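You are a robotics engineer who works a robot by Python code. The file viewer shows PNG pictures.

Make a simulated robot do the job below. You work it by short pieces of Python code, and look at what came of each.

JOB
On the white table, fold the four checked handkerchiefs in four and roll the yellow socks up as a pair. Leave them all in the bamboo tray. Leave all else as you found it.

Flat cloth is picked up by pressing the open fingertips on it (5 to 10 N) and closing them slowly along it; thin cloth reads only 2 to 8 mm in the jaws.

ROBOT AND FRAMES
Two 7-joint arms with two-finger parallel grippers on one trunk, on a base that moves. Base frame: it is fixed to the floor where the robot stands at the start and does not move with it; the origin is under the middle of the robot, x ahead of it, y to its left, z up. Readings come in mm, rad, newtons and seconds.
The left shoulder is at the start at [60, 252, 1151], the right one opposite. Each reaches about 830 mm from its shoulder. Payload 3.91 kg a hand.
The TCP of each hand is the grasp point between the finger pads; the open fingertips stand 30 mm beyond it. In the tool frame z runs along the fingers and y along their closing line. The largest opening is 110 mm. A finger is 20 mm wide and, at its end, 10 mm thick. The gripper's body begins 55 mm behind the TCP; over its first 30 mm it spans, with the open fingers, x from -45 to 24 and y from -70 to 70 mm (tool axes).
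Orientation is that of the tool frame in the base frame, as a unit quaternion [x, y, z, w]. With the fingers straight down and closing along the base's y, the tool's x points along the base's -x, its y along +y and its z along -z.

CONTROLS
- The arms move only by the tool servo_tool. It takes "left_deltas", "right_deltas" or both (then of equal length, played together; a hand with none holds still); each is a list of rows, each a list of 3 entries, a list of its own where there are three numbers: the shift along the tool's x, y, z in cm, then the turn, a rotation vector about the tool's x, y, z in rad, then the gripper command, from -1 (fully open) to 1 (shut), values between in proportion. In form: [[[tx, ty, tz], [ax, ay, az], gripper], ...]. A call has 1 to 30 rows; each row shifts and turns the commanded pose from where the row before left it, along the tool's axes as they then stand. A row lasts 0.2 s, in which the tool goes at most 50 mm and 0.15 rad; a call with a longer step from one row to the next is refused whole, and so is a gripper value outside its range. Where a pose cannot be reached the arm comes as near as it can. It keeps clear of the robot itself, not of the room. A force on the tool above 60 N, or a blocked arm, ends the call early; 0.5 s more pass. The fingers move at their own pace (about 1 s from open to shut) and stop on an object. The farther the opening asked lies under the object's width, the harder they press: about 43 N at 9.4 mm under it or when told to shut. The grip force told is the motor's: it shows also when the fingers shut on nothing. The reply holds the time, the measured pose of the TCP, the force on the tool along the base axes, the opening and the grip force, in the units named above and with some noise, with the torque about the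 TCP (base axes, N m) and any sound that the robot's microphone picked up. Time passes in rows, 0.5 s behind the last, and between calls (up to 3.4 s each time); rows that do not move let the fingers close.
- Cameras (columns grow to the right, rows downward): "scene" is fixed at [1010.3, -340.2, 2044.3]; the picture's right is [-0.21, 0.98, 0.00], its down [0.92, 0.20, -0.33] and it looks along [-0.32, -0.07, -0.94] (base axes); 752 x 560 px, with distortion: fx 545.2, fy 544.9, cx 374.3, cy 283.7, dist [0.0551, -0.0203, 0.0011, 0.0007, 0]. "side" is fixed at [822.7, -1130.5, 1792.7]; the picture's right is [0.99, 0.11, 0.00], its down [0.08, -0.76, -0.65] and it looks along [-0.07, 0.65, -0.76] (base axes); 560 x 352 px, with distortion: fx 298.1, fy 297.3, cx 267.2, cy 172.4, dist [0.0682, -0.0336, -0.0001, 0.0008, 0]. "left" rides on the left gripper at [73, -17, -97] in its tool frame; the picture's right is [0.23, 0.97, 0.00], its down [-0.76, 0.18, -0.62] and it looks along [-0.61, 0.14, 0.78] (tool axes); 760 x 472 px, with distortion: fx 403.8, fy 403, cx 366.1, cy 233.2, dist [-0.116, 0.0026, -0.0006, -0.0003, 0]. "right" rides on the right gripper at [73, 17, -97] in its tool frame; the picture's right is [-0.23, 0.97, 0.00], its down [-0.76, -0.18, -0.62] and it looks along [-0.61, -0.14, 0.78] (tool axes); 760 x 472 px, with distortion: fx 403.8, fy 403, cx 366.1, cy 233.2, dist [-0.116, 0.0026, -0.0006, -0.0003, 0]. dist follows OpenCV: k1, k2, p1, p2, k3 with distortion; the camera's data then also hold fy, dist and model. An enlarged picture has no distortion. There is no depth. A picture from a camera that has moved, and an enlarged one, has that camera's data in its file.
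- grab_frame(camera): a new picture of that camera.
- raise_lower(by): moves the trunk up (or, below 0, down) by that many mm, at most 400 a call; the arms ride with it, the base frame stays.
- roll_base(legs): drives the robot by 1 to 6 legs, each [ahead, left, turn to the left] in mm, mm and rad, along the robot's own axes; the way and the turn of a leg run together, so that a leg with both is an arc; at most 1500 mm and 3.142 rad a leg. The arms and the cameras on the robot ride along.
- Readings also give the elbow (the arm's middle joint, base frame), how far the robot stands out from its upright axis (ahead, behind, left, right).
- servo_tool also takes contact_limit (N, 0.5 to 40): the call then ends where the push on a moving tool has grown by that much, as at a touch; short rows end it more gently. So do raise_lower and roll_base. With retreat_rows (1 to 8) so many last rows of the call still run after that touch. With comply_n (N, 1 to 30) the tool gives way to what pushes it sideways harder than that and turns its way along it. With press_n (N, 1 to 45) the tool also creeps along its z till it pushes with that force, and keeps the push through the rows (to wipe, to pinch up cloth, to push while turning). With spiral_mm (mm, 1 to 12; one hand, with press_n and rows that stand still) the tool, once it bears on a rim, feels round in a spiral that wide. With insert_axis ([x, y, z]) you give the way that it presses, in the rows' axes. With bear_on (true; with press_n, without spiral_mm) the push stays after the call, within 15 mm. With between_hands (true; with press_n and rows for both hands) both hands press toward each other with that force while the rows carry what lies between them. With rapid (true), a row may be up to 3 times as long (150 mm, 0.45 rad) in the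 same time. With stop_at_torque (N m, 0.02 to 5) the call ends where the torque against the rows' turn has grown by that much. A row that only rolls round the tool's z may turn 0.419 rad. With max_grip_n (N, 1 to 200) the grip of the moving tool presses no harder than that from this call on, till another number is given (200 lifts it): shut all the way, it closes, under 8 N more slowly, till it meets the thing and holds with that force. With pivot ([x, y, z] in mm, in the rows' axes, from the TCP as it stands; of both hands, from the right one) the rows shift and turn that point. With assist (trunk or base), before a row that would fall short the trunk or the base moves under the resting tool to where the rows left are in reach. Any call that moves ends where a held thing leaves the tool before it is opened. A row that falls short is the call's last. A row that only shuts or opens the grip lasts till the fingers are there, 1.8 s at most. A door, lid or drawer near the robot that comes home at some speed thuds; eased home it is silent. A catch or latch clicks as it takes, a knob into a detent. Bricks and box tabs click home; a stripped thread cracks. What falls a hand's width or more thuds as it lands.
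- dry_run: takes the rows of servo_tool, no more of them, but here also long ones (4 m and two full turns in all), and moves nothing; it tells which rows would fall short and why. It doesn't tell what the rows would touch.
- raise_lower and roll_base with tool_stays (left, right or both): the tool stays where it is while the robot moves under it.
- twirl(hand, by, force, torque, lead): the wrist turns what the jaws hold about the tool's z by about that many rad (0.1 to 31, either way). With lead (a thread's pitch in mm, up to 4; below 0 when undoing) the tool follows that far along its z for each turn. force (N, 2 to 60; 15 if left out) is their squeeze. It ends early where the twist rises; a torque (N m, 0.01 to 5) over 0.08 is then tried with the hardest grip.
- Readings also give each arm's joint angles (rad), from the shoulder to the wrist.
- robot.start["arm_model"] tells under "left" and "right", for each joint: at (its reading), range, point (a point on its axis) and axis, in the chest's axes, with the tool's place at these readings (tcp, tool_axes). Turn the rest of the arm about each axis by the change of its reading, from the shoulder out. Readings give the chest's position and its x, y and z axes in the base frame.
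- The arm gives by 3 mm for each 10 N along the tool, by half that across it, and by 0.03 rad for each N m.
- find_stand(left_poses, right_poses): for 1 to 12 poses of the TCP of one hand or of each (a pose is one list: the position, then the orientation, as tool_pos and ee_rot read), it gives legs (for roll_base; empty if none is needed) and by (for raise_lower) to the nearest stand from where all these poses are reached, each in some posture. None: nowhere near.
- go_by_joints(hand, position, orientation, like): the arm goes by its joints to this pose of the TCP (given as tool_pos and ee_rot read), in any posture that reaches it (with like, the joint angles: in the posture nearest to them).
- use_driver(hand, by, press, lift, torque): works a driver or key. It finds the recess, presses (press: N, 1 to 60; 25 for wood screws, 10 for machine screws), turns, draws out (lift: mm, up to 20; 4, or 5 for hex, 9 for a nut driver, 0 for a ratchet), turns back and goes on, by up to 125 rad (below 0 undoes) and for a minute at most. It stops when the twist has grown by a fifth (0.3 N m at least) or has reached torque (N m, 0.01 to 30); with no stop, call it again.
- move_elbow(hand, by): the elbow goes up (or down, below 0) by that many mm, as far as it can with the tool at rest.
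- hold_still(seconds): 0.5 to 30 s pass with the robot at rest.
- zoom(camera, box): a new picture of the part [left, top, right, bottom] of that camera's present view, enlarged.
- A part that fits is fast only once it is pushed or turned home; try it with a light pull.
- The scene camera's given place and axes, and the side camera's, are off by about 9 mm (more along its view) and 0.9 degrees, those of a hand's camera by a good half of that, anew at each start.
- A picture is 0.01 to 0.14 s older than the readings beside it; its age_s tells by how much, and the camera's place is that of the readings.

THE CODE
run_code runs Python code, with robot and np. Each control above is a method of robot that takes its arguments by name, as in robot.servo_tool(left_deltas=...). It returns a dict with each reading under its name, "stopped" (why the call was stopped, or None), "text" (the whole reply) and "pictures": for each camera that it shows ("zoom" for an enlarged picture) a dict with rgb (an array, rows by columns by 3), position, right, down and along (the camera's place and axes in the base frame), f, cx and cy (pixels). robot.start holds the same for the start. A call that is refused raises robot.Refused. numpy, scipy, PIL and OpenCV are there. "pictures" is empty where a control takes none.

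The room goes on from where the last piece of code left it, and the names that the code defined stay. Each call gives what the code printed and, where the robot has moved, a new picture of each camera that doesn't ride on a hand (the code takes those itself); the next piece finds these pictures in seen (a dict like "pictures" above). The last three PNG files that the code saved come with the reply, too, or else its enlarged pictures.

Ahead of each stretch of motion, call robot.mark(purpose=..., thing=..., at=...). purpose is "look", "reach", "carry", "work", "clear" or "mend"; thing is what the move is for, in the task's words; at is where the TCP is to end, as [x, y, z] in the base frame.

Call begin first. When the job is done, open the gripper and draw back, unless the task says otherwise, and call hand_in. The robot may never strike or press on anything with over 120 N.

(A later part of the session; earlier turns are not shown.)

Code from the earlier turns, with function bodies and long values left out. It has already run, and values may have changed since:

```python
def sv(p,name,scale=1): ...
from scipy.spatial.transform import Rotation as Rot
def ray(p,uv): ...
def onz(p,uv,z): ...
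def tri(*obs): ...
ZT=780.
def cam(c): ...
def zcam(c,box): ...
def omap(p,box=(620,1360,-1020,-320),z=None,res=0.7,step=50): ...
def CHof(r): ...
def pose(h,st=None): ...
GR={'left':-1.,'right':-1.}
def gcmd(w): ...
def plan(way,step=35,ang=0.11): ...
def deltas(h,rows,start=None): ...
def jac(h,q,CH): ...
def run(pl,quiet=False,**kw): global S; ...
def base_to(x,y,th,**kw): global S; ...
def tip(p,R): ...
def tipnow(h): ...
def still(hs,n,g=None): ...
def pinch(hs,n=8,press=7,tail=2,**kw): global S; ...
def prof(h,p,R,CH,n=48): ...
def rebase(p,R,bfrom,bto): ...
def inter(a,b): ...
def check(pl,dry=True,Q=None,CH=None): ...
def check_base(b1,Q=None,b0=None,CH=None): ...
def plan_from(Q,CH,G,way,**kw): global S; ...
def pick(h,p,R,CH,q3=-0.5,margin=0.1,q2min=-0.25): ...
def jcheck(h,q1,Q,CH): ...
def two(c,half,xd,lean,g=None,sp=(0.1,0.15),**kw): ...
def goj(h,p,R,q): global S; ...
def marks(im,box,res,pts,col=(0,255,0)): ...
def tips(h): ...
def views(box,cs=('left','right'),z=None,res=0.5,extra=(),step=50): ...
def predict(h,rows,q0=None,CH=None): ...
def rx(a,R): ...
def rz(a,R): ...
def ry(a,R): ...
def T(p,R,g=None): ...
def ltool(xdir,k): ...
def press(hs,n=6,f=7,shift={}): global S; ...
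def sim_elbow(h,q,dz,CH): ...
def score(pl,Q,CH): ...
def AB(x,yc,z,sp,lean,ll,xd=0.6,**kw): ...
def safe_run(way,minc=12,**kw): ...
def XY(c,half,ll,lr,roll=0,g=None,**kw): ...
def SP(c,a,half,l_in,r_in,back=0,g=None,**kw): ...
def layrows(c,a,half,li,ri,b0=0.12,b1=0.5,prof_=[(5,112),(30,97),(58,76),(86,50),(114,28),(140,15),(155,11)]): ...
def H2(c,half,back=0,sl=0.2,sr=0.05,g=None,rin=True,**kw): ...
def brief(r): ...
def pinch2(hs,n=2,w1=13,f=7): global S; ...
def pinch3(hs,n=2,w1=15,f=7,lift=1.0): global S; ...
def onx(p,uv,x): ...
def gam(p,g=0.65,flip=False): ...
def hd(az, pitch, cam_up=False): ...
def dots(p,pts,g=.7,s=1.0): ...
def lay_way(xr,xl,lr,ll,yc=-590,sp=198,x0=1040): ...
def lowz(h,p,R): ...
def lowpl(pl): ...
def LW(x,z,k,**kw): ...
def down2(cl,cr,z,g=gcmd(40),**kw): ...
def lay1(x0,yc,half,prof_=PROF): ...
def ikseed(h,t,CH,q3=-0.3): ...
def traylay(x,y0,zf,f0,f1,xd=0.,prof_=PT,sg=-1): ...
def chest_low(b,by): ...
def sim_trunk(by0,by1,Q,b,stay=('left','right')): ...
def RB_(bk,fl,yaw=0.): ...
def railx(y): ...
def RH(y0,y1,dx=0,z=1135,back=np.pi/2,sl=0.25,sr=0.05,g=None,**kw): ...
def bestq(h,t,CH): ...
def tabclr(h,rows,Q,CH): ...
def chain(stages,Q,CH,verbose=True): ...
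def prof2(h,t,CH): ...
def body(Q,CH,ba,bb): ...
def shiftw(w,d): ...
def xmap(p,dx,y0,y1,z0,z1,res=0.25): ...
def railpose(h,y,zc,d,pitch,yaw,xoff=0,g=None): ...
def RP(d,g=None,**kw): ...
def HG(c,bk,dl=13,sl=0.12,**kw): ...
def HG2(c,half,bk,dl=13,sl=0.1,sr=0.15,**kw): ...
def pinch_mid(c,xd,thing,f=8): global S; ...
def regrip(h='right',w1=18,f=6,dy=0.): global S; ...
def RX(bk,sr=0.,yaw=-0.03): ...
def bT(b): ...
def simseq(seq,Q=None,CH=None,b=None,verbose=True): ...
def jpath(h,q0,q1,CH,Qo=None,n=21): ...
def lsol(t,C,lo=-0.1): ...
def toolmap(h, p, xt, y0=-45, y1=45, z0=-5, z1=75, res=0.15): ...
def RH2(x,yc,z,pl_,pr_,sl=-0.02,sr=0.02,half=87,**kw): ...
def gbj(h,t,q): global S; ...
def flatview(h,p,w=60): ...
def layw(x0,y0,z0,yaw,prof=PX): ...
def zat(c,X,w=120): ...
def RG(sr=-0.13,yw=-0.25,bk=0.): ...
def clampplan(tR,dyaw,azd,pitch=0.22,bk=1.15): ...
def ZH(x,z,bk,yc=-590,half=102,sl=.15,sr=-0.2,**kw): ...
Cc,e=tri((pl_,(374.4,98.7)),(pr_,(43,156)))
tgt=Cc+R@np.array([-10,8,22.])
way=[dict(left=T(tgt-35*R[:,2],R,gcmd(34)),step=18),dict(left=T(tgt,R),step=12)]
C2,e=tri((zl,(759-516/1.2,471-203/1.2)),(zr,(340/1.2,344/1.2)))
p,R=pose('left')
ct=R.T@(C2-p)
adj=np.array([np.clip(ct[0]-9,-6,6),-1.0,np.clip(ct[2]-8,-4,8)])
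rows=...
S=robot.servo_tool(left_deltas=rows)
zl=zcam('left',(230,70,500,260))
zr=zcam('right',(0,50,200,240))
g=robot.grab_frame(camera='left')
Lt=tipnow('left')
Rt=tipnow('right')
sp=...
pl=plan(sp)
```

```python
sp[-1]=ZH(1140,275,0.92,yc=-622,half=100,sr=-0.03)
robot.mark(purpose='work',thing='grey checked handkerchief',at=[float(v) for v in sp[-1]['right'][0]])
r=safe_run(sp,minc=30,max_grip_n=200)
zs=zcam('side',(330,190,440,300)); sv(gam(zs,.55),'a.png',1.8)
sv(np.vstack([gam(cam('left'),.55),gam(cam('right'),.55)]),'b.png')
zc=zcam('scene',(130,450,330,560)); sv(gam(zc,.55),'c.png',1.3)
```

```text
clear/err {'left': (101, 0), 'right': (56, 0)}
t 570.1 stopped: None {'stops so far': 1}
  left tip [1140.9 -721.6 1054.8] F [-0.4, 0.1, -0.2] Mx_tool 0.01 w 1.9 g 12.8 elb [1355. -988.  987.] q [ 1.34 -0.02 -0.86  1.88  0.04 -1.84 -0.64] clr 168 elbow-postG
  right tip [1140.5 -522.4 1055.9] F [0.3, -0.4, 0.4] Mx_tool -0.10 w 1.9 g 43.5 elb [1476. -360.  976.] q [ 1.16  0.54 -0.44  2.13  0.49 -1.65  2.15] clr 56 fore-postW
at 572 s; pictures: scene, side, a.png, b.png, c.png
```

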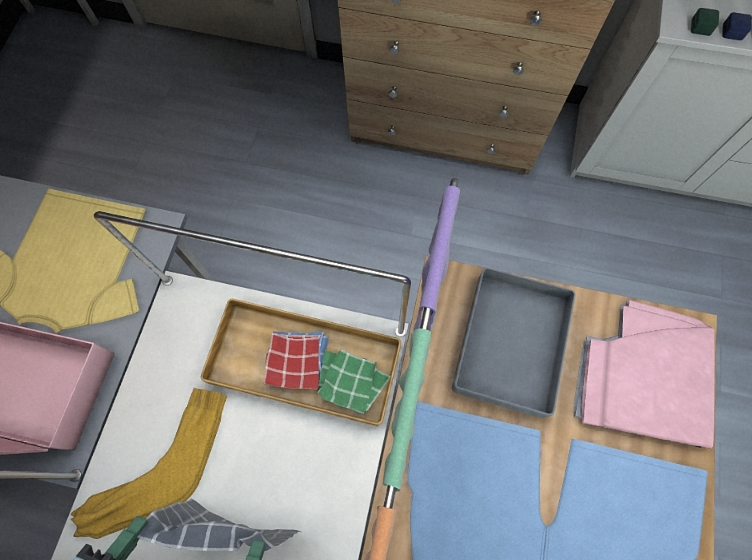

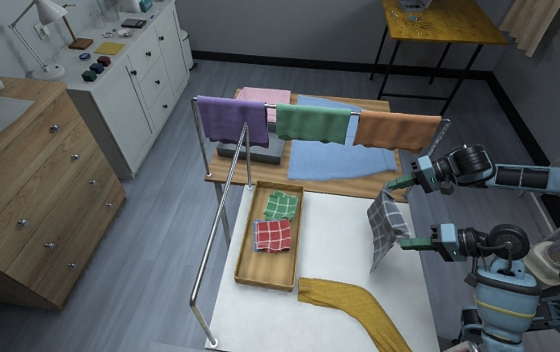

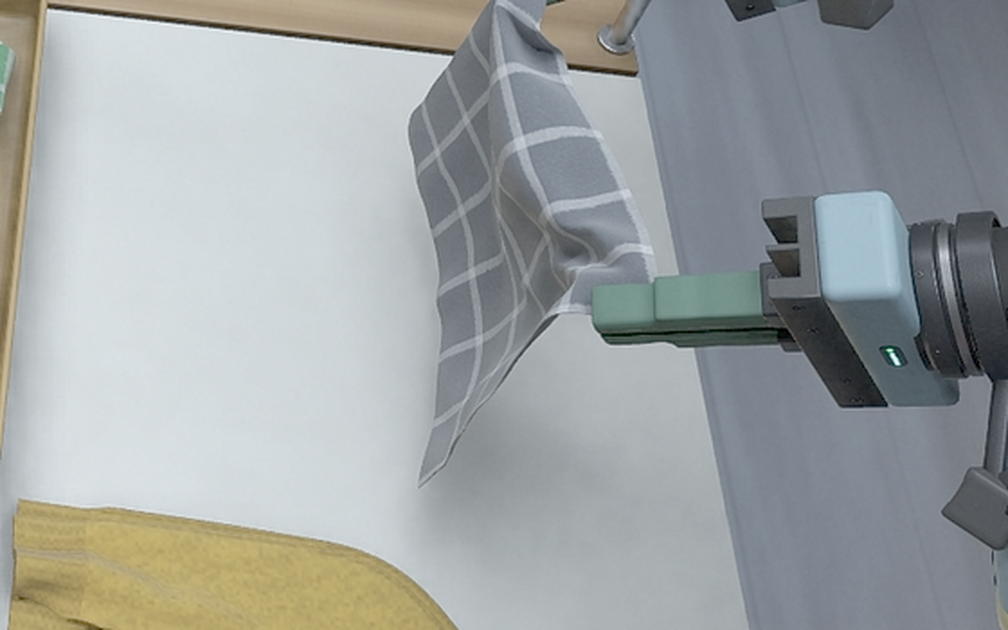

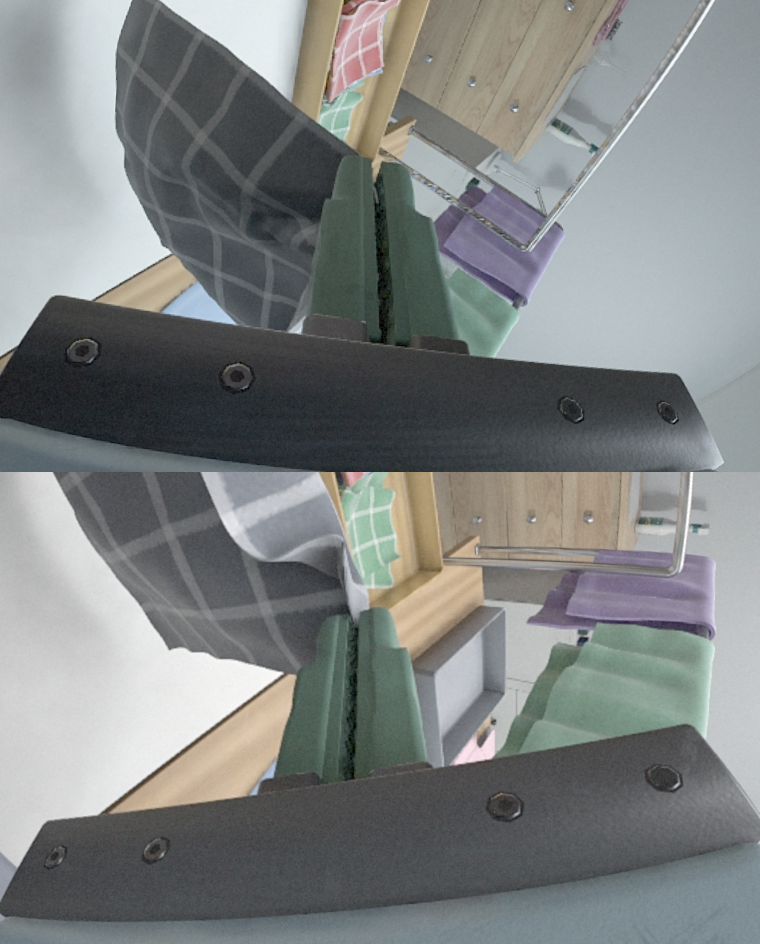

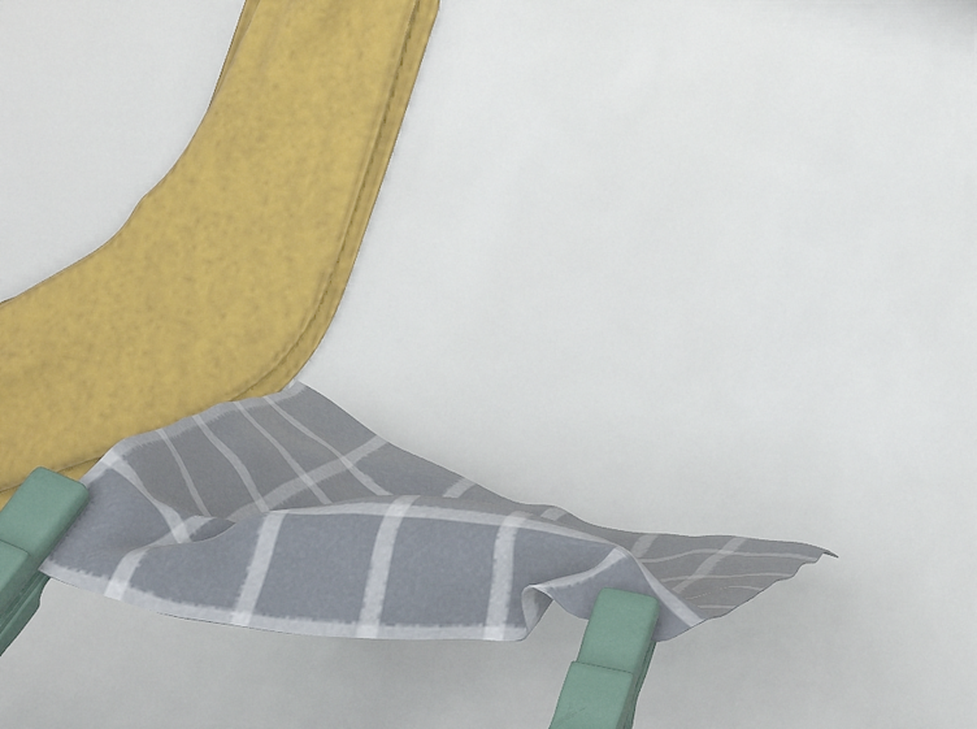

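```python
def zl_(sr,yc=-600,half=108,sl=.12):
    k=dict(yc=yc,sr=sr,half=half,sl=sl)
    a=[ZH(1205,250,0.92,**k)]
    p1=[ZH(1205,228,.88,**k),ZH(1175,205,.82,**k),ZH(1125,170,.72,**k),ZH(1065,128,.6,**k),ZH(1010,92,.5,**k)]
    p2=[ZH(1030,86,.5,**k),ZH(1070,62,.52,**k),ZH(1105,32,.55,**k),ZH(1128,15,.55,**k)]
    return a,p1,p2
for sr in (-0.08,0.0):
  for dz in (0,-60,-100):
    print('==',sr,dz); a,p1,p2=zl_(sr)
    Q,C,bb=simseq(([('elbow','right',dz)] if dz else [])+[('a',a),('p1',p1),('p2',p2)])
```

```text
== -0.08 0
a        | l clr 174 elbow-postG tab 140 err 0 q6min -1.95 q4 1.92-2.00 end q3 -0.89 q5 -0.23 q7 -0.72 | r clr 58 fore-postW tab 354 err 0 q6min -1.63 q4 2.20-2.34 end q3 -0.26 q5 0.62 q7 2.15 | apart 94 n 3
p1       | l clr 131 fore-postG tab 154 err 0 q6min -1.93 q4 0.84-1.98 end q3 -0.57 q5 0.15 q7 -0.90 | r clr 16 fore-towel tab 172 err 0 q6min -1.56 q4 1.10-2.32 end q3 -0.56 q5 0.63 q7 1.77 | apart 107 n 10
p2       | l clr 137 fore-postG tab 92 err 0 q6min -1.46 q4 0.98-1.39 end q3 -0.74 q5 -0.02 q7 -0.74 | r clr 21 fore-postW tab 107 err 0 q6min -1.38 q4 1.22-1.65 end q3 -0.52 q5 0.56 q7 1.96 | apart 107 n 6
== -0.08 -60
elbow right 60 fore-postW [ 1.05  0.16 -0.14  2.13  0.23 -1.8   1.75] [1465. -470.  922.]
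a        | l clr 174 elbow-postG tab 140 err 0 q6min -1.95 q4 1.92-2.00 end q3 -0.89 q5 -0.23 q7 -0.72 | r clr 90 hand-towel tab 354 err 0 q6min -1.83 q4 2.20-2.34 end q3 0.02 q5 0.38 q7 1.70 | apart 94 n 3
p1       | l clr 131 fore-postG tab 154 err 0 q6min -1.93 q4 0.84-1.98 end q3 -0.57 q5 0.15 q7 -0.90 | r clr 53 fore-towel tab 149 err 0 q6min -1.81 q4 1.10-2.32 end q3 -0.16 q5 0.30 q7 1.56 | apart 107 n 10
p2       | l clr 137 fore-postG tab 92 err 0 q6min -1.46 q4 0.98-1.39 end q3 -0.74 q5 -0.02 q7 -0.74 | r clr 57 fore-towel tab 87 err 0 q6min -1.51 q4 1.22-1.65 end q3 -0.12 q5 0.30 q7 1.61 | apart 107 n 6
== -0.08 -100
elbow right 63 fore-postW [ 1.03  0.03 -0.06  2.13  0.13 -1.82  1.61] [1462. -511.  917.]
a        | l clr 174 elbow-postG tab 140 err 0 q6min -1.95 q4 1.92-2.00 end q3 -0.89 q5 -0.23 q7 -0.72 | r clr 90 hand-towel tab 354 err 0 q6min -1.88 q4 2.20-2.34 end q3 0.10 q5 0.29 q7 1.55 | apart 94 n 3
p1       | l clr 131 fore-postG tab 154 err 0 q6min -1.93 q4 0.84-1.98 end q3 -0.57 q5 0.15 q7 -0.90 | r clr 65 fore-towel tab 146 err 0 q6min -1.86 q4 1.10-2.32 end q3 -0.03 q5 0.18 q7 1.48 | apart 107 n 10
p2       | l clr 137 fore-postG tab 92 err 0 q6min -1.46 q4 0.98-1.39 end q3 -0.74 q5 -0.02 q7 -0.74 | r clr 68 fore-towel tab 85 err 0 q6min -1.54 q4 1.22-1.65 end q3 -0.00 q5 0.20 q7 1.48 | apart 107 n 6
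== 0.0 0
a        | l clr 174 elbow-postG tab 140 err 0 q6min -1.95 q4 1.92-2.00 end q3 -0.89 q5 -0.23 q7 -0.72 | r clr 61 fore-postW tab 354 err 0 q6min -1.66 q4 2.20-2.35 end q3 -0.33 q5 0.52 q7 2.20 | apart 90 n 3
p1       | l clr 131 fore-postG tab 154 err 0 q6min -1.93 q4 0.84-1.98 end q3 -0.57 q5 0.15 q7 -0.90 | r clr 25 fore-postW tab 173 err 0 q6min -1.63 q4 1.12-2.33 end q3 -0.59 q5 0.54 q7 1.83 | apart 96 n 10
p2       | l clr 137 fore-postG tab 92 err 0 q6min -1.46 q4 0.98-1.39 end q3 -0.74 q5 -0.02 q7 -0.74 | r clr 30 fore-postW tab 108 err 0 q6min -1.41 q4 1.24-1.66 end q3 -0.57 q5 0.47 q7 2.02 | apart 96 n 6
== 0.0 -60
elbow right 60 fore-postW [ 1.05  0.16 -0.14  2.13  0.23 -1.8   1.75] [1465. -470.  922.]
a        | l clr 174 elbow-postG tab 140 err 0 q6min -1.95 q4 1.92-2.00 end q3 -0.89 q5 -0.23 q7 -0.72 | r clr 97 fore-postW tab 354 err 0 q6min -1.84 q4 2.20-2.35 end q3 -0.05 q5 0.28 q7 1.74 | apart 90 n 3
p1       | l clr 131 fore-postG tab 154 err 0 q6min -1.93 q4 0.84-1.98 end q3 -0.57 q5 0.15 q7 -0.90 | r clr 64 fore-towel tab 149 err 0 q6min -1.82 q4 1.12-2.33 end q3 -0.21 q5 0.22 q7 1.62 | apart 96 n 10
p2       | l clr 137 fore-postG tab 92 err 0 q6min -1.46 q4 0.98-1.39 end q3 -0.74 q5 -0.02 q7 -0.74 | r clr 68 fore-towel tab 88 err 0 q6min -1.52 q4 1.24-1.66 end q3 -0.18 q5 0.21 q7 1.67 | apart 96 n 6
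== 0.0 -100
elbow right 63 fore-postW [ 1.03  0.03 -0.06  2.13  0.13 -1.82  1.61] [1462. -511.  917.]
a        | l clr 174 elbow-postG tab 140 err 0 q6min -1.95 q4 1.92-2.00 end q3 -0.89 q5 -0.23 q7 -0.72 | r clr 98 hand-towel tab 354 err 0 q6min -1.88 q4 2.20-2.35 end q3 0.03 q5 0.18 q7 1.58 | apart 90 n 3
p1       | l clr 131 fore-postG tab 154 err 0 q6min -1.93 q4 0.84-1.98 end q3 -0.57 q5 0.15 q7 -0.90 | r clr 76 fore-towel tab 146 err 0 q6min -1.86 q4 1.12-2.33 end q3 -0.08 q5 0.11 q7 1.53 | apart 96 n 10
p2       | l clr 137 fore-postG tab 92 err 0 q6min -1.46 q4 0.98-1.39 end q3 -0.74 q5 -0.02 q7 -0.74 | r clr 79 fore-towel tab 85 err 0 q6min -1.54 q4 1.24-1.66 end q3 -0.06 q5 0.12 q7 1.54 | apart 96 n 6
at 572 s; pictures: none, as the robot has not moved
```

```python
S=robot.move_elbow(hand='right',by=-50); brief(S)
k=dict(yc=-600,sr=-0.08,half=108,sl=.12)
a=[ZH(1200,252,0.99,step=22,**k)]
pl=plan(a); check(pl)
r=safe_run(a,minc=30)
zs=zcam('side',(350,180,460,290)); sv(gam(zs,.55),'a.png',1.8)
pl_=cam('left'); pr_=cam('right')
sv(np.vstack([gam(pl_,.55),gam(pr_,.55)]),'b.png')
```

```text
t 573.0 stopped: None {'stops so far': 1}
  left tip [1140.7 -721.7 1055. ] F [-0.5, 0.1, -0.3] Mx_tool 0.01 w 1.9 g 12.4 elb [1354. -987.  987.] q [ 1.34 -0.02 -0.85  1.88  0.04 -1.84 -0.64] clr 167 elbow-postG
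  right tip [1140.  -522.3 1056.1] F [0.0, -0.5, 0.3] Mx_tool -0.07 w 1.9 g 42.6 elb [1467. -442.  930.] q [ 1.06  0.26 -0.21  2.13  0.29 -1.77  1.85] clr 86 fore-postW
left 4 rows; min clear 173 elbow-postG @0; max err 0; end q [ 1.27 -0.04 -1.02  2.01 -0.12 -1.93 -0.55] elb [1373. -979.  964.]
right 4 rows; min clear 86 fore-postW @0; max err 0; end q [ 0.81  0.34 -0.03  2.35  0.42 -1.69  1.8 ] elb [1539. -418.  892.]
  arms apart 92 @0
dry: every row is in reach
clear/err {'left': (173, 0), 'right': (86, 0)}
t 574.4 stopped: None {'stops so far': 1}
  left tip [1200.  -708.3 1032.5] F [-0.5, 0.2, -0.1] Mx_tool 0.05 w 1.9 g 12.5 elb [1373. -979.  964.] q [ 1.27 -0.04 -1.02  2.01 -0.12 -1.93 -0.55] clr 187 elbow-postG
  right tip [1200.2 -491.9 1032.2] F [0.1, -0.6, 0.2] Mx_tool -0.08 w 1.9 g 43.6 elb [1538. -420.  892.] q [ 0.82  0.33 -0.03  2.35  0.43 -1.7   1.79] clr 90 hand-towel
at 576 s; pictures: scene, side, a.png, b.png
```

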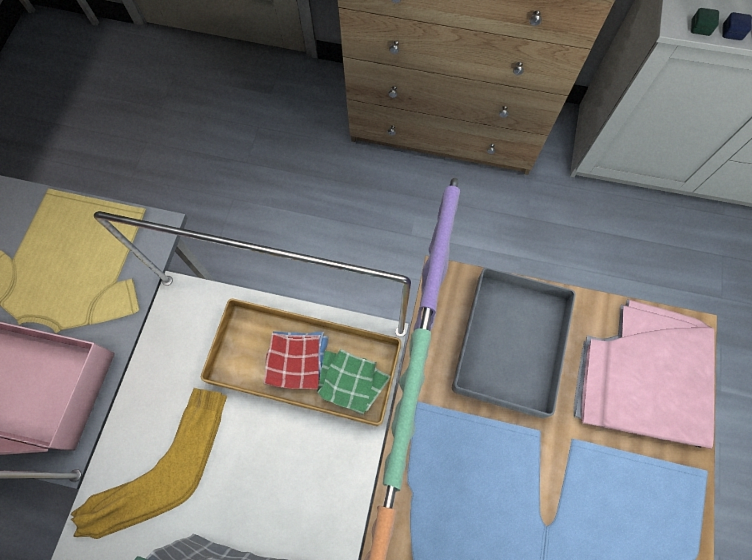

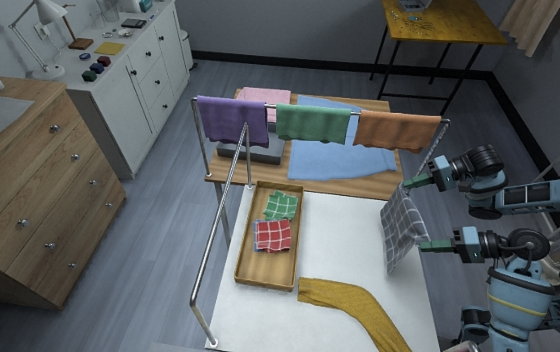

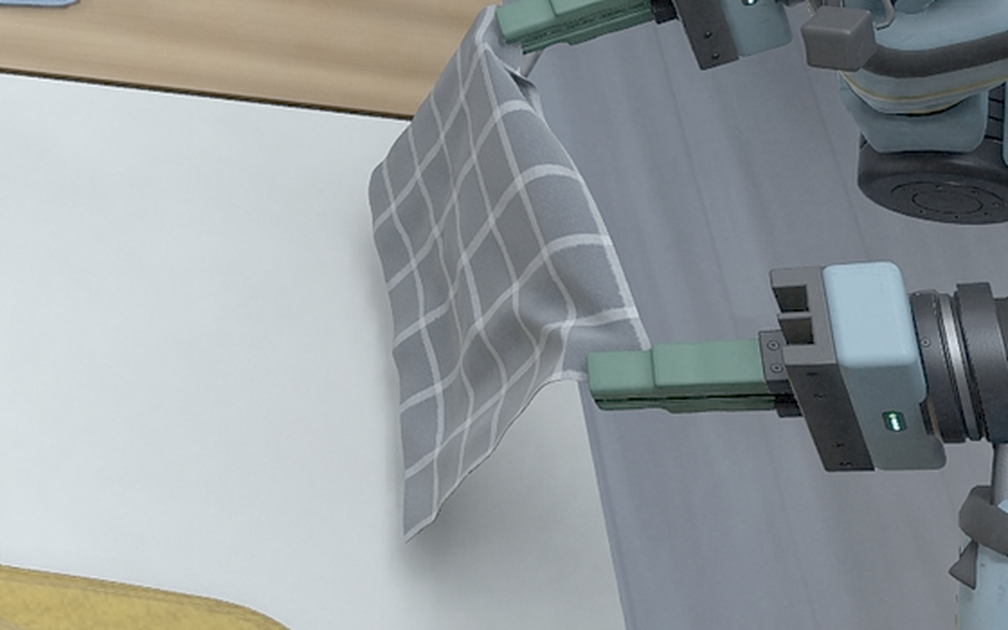

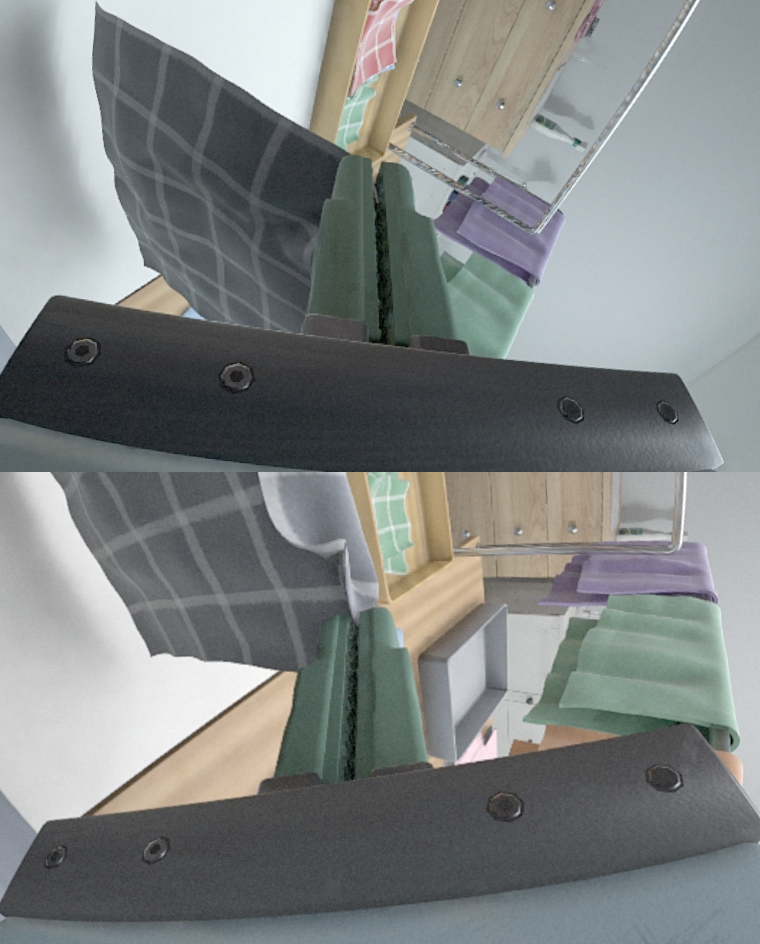

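```python
Dd,e=tri((pl_,(97,3)),(zs,(405/1.8,541/1.8))); print('D',Dd.round(),e)
Aa,e=tri((pl_,(145,266)),(pr_,(150,184))); print('A',Aa.round(),e)
for uv in [(94,68),(103,125),(116,190),(130,222)]:
    o,v=ray(pl_,uv); v=v[0]; print(uv,[(o+v*(z-o[2])/v[2]).round() for z in (815,)])
k=dict(yc=-600,sr=-0.08,half=108.5,sl=.12)
p1=[ZH(1203,230,.97,**k),ZH(1185,212,.9,step=18,**k),ZH(1140,178,.78,step=22,**k),ZH(1075,132,.62,step=22,**k),ZH(1012,92,.5,step=22,**k)]
pl=plan(p1); check(pl)
```

```text
D [1181. -703.  817.] [3.0, 3.0]
A [1187. -455.  812.] [1.4, 1.4]
(94, 68) [array([1190., -665.,  815.])]
(103, 125) [array([1192., -622.,  815.])]
(116, 190) [array([1194., -563.,  815.])]
(130, 222) [array([1190., -523.,  815.])]
left 14 rows; min clear 122 fore-postG @13; max err 0; end q [ 1.46 -0.17 -0.74  0.86  0.3  -1.33 -0.82] elb [1346. -938. 1026.]
right 14 rows; min clear 45 fore-towel @10; max err 0; end q [ 1.28  0.17 -0.25  1.11  0.37 -1.44  1.61] elb [1414. -467.  980.]
  arms apart 109 @7
dry: every row is in reach
at 576 s; pictures: scene, side
```

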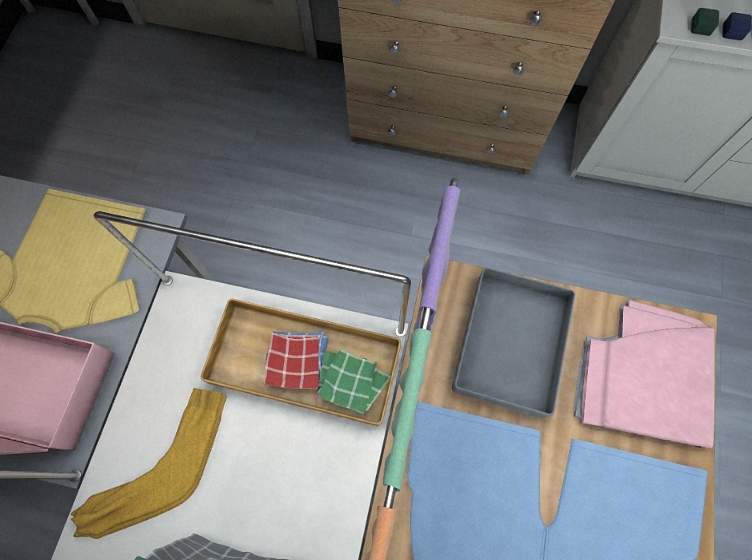

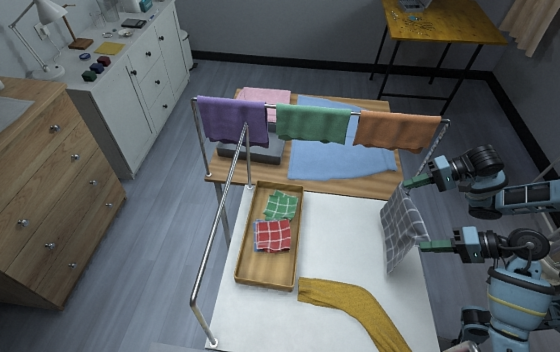

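```python
k=dict(yc=-606,sr=-0.08,half=108.5,sl=.12)
p1=[ZH(1206,230,.97,**k),ZH(1188,213,.9,step=18,**k),ZH(1140,178,.78,step=22,**k),ZH(1072,130,.62,step=22,**k),ZH(1000,84,.5,step=22,**k)]
robot.mark(purpose='work',thing='grey checked handkerchief',at=[float(v) for v in p1[-1]['right'][0]])
pl=plan(p1); check(pl)
r=safe_run(p1,minc=30)
zs=zcam('side',(305,190,415,290)); sv(gam(zs,.6),'a.png',1.8)
pl_=cam('left'); pr_=cam('right')
sv(np.vstack([gam(pl_,.55),gam(pr_,.55)]),'b.png')
zc=zcam('scene',(170,410,380,560)); sv(omap(zc,(960,1200,-760,-420),res=0.35,step=20),'c.png')
```

```text
left 14 rows; min clear 117 fore-postG @13; max err 0; end q [ 1.48 -0.18 -0.73  0.77  0.32 -1.27 -0.85] elb [1343. -935. 1033.]
right 14 rows; min clear 50 fore-towel @10; max err 0; end q [ 1.32  0.14 -0.26  1.02  0.36 -1.38  1.6 ] elb [1406. -474.  988.]
  arms apart 109 @7
dry: every row is in reach
clear/err {'left': (117, 0), 'right': (50, 0)}
t 579.0 stopped: None {'stops so far': 1}
  left tip [ 999.6 -714.7  864.8] F [-0.2, 0.2, -0.2] Mx_tool 0.01 w 1.9 g 12.3 elb [1344. -934. 1035.] q [ 1.48 -0.18 -0.73  0.76  0.31 -1.27 -0.86] clr 117 fore-postG
  right tip [ 999.2 -498.1  864.6] F [0.2, -0.2, 0.6] Mx_tool -0.07 w 1.9 g 42.8 elb [1406. -477.  989.] q [ 1.31  0.13 -0.24  1.02  0.34 -1.38  1.59] clr 59 fore-towel
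at 579 s; pictures: scene, side, a.png, b.png, c.png
```

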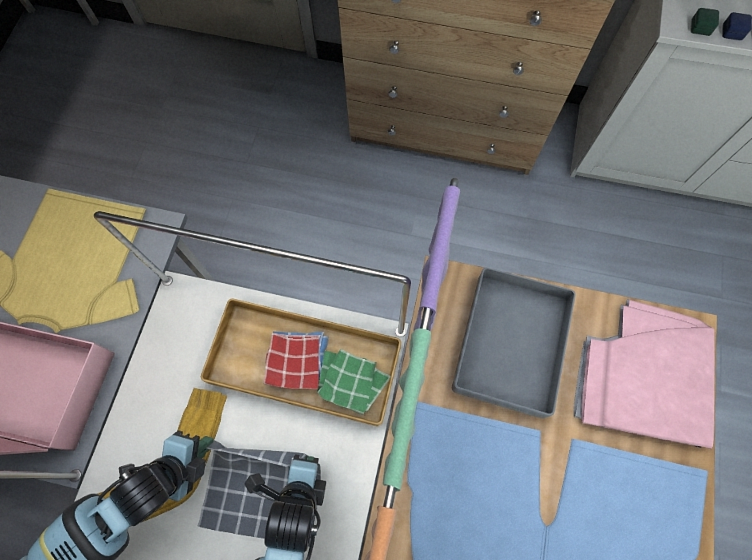

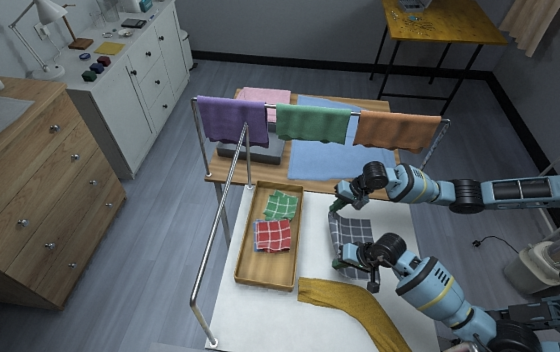

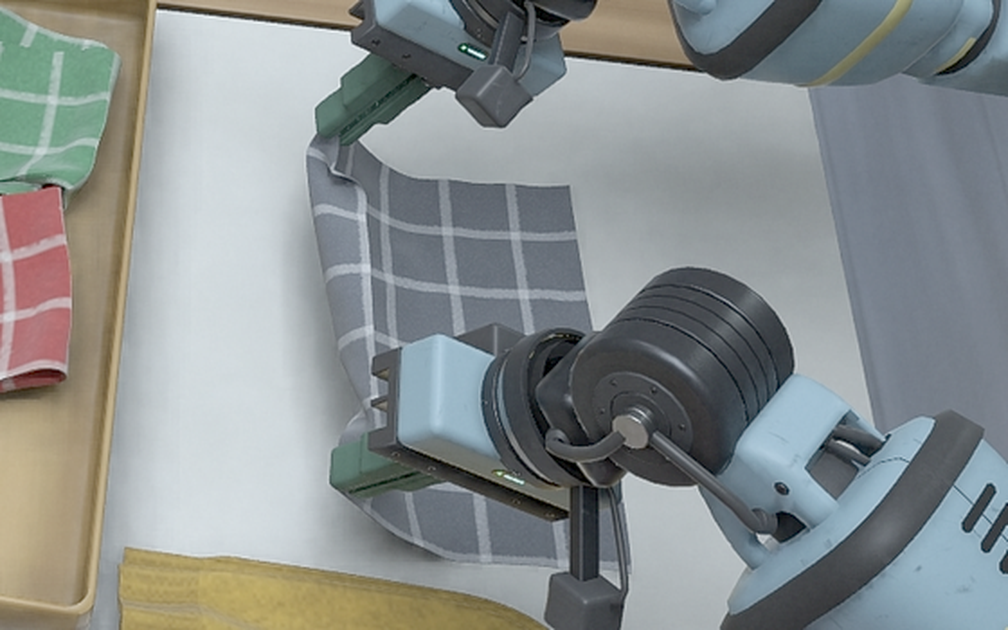

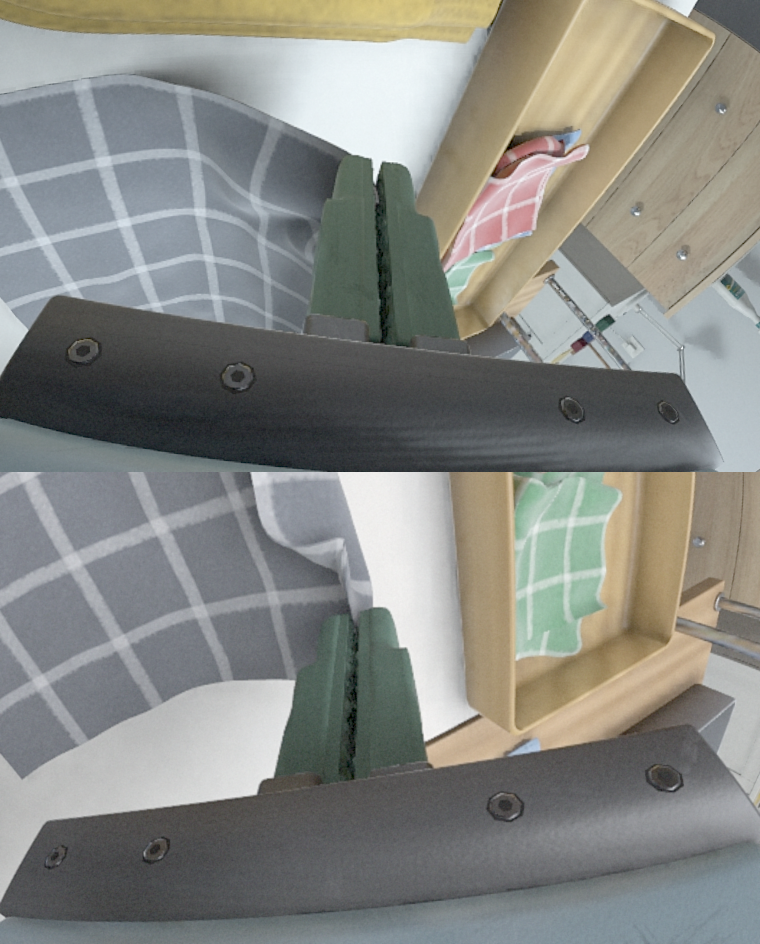

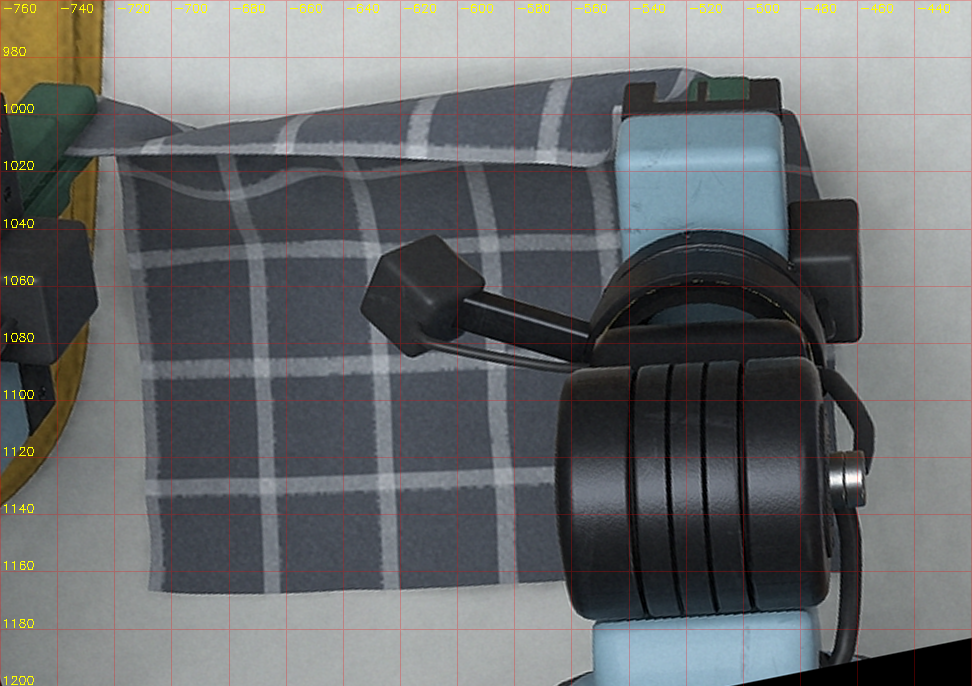

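```python
Aa=onz(pr_,(22,306),ZT+1); print('A',Aa.round(1))
def ZH2(x,z,bk,t,**kw):
    yc=-606+t*(-592.5+606); hx=-3.3*t
    return H2((x,yc,ZT+z),(hx,108.5),back=bk,sl=.12,sr=-0.08,**kw)
p2=[ZH2(1020,90,.5,.1,step=20),ZH2(1056,88,.5,.4,step=20),ZH2(1091,70,.52,.75,step=20),ZH2(1117,43,.54,1,step=18),ZH2(1129,25,.55,1,step=12),ZH2(1133,15,.55,1,step=8)]
pl=plan(p2); check(pl); print(lowpl(pl))
robot.mark(purpose='work',thing='grey checked handkerchief',at=[float(v) for v in p2[-1]['right'][0]])
r=safe_run(p2,minc=30)
zs=zcam('side',(325,195,425,290)); sv(gam(zs,.6),'a.png',1.8)
pl_=cam('left'); pr_=cam('right')
sv(np.vstack([gam(pl_,.55),gam(pr_,.55)]),'b.png')
zc=zcam('scene',(170,430,360,560)); sv(omap(zc,(1000,1200,-760,-420),res=0.35,step=20),'c.png')
```

```text
A [1164. -465.  781.]
left 14 rows; min clear 119 fore-postG @0; max err 0; end q [ 1.08 -0.06 -0.91  1.39  0.09 -1.46 -0.56] elb [1414. -979.  923.]
right 14 rows; min clear 45 fore-postW @7; max err 0; end q [ 0.81  0.27 -0.17  1.64  0.38 -1.43  1.62] elb [1536. -444.  884.]
  arms apart 108 @0
dry: every row is in reach
{'left': 48, 'right': 48}
clear/err {'left': (119, 0), 'right': (45, 0)}
t 582.2 stopped: None {'stops so far': 1}
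  left tip [1135.4 -700.5  794.6] F [-0.5, 0.1, 0.0] Mx_tool 0.04 w 1.9 g 12.6 elb [1411. -980.  925.] q [ 1.09 -0.05 -0.92  1.39  0.1  -1.47 -0.54] clr 183 fore-postG
  right tip [1129.5 -483.5  795.3] F [0.0, -0.3, 0.5] Mx_tool -0.06 w 1.9 g 43.5 elb [1536. -438.  886.] q [ 0.81  0.29 -0.19  1.64  0.4  -1.42  1.64] clr 51 fore-postW
at 582 s; pictures: scene, side, a.png, b.png, c.png
```

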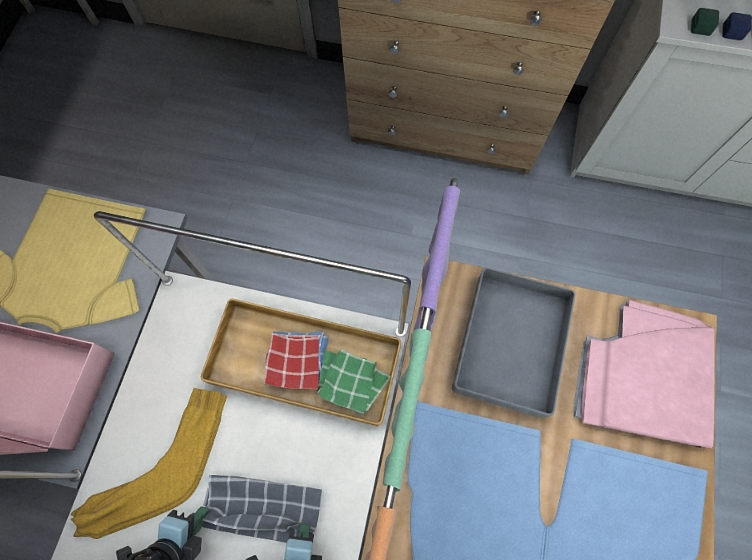

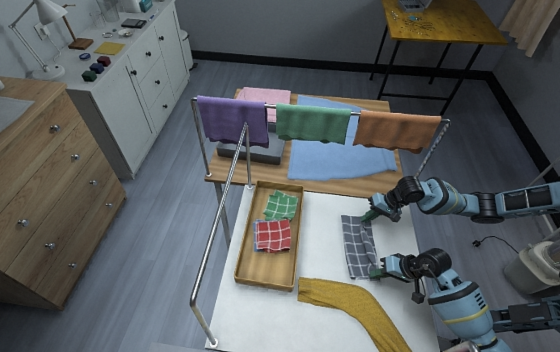

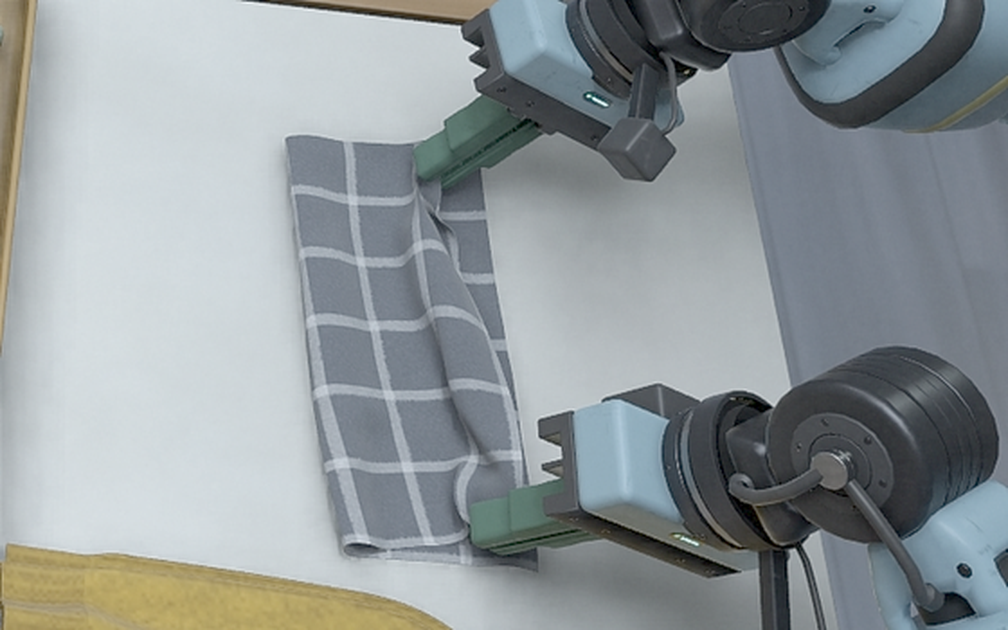

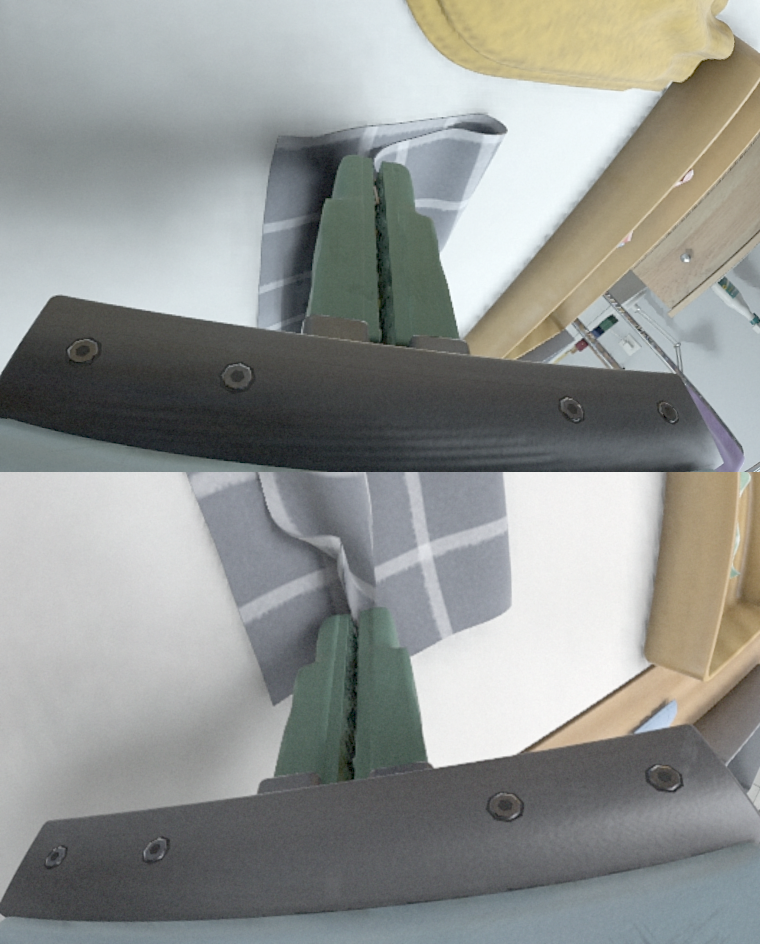

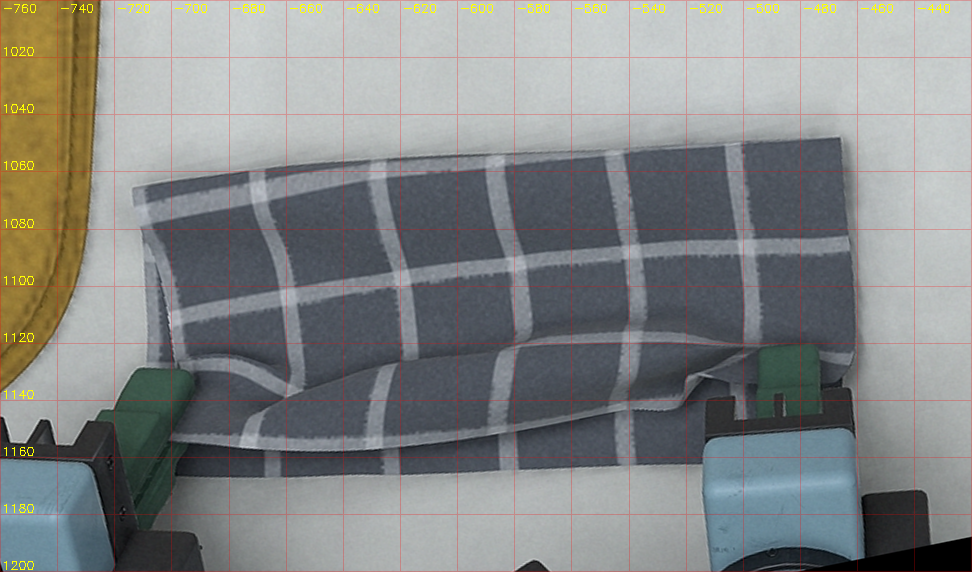

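```python
def LR(l,r_,bk=.55,**kw):
    d=H2((0,0,0),(0,108),back=bk,sl=.12,sr=-0.08)
    return dict(left=T((l[0],l[1],ZT+l[2]),d['left'][1]),right=T((r_[0],r_[1],ZT+r_[2]),d['right'][1]),**kw)
w=[LR((1112,-704,44),(1117,-489,33),step=18),LR((1078,-707,64),(1096,-493,46),step=18),LR((1052,-708,62),(1082,-494,48),step=14)]
robot.mark(purpose='mend',thing='grey checked handkerchief',at=[1150,-490,821])
pl=plan(w); check(pl)
r=safe_run(w,minc=30)
zs=zcam('side',(325,195,425,290)); sv(gam(zs,.6),'a.png',1.8)
pl_=cam('left'); pr_=cam('right')
sv(np.vstack([gam(pl_,.55),gam(pr_,.55)]),'b.png')
zc=zcam('scene',(170,430,360,560)); sv(omap(zc,(1000,1200,-760,-420),res=0.35,step=20),'c.png')
```

```text
left 8 rows; min clear 136 fore-postG @7; max err 0; end q [ 1.3  -0.1  -0.82  1.12  0.23 -1.37 -0.71] elb [1367. -963.  979.]
right 8 rows; min clear 51 fore-postW @0; max err 0; end q [ 0.98  0.23 -0.22  1.49  0.36 -1.45  1.67] elb [1487. -452.  912.]
  arms apart 100 @5
dry: every row is in reach
clear/err {'left': (136, 0), 'right': (51, 0)}
t 584.3 stopped: None {'stops so far': 1}
  left tip [1052.9 -707.4  841.9] F [-0.2, 0.2, 0.0] Mx_tool 0.01 w 1.9 g 13.3 elb [1368. -964.  977.] q [ 1.29 -0.09 -0.82  1.13  0.23 -1.37 -0.71] clr 136 fore-postG
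  right tip [1082.9 -494.5  828.3] F [0.1, -0.3, 0.6] Mx_tool -0.05 w 1.9 g 43.2 elb [1487. -453.  911.] q [ 0.98  0.23 -0.22  1.5   0.36 -1.46  1.66] clr 53 fore-postW
at 584 s; pictures: scene, side, a.png, b.png, c.png
```

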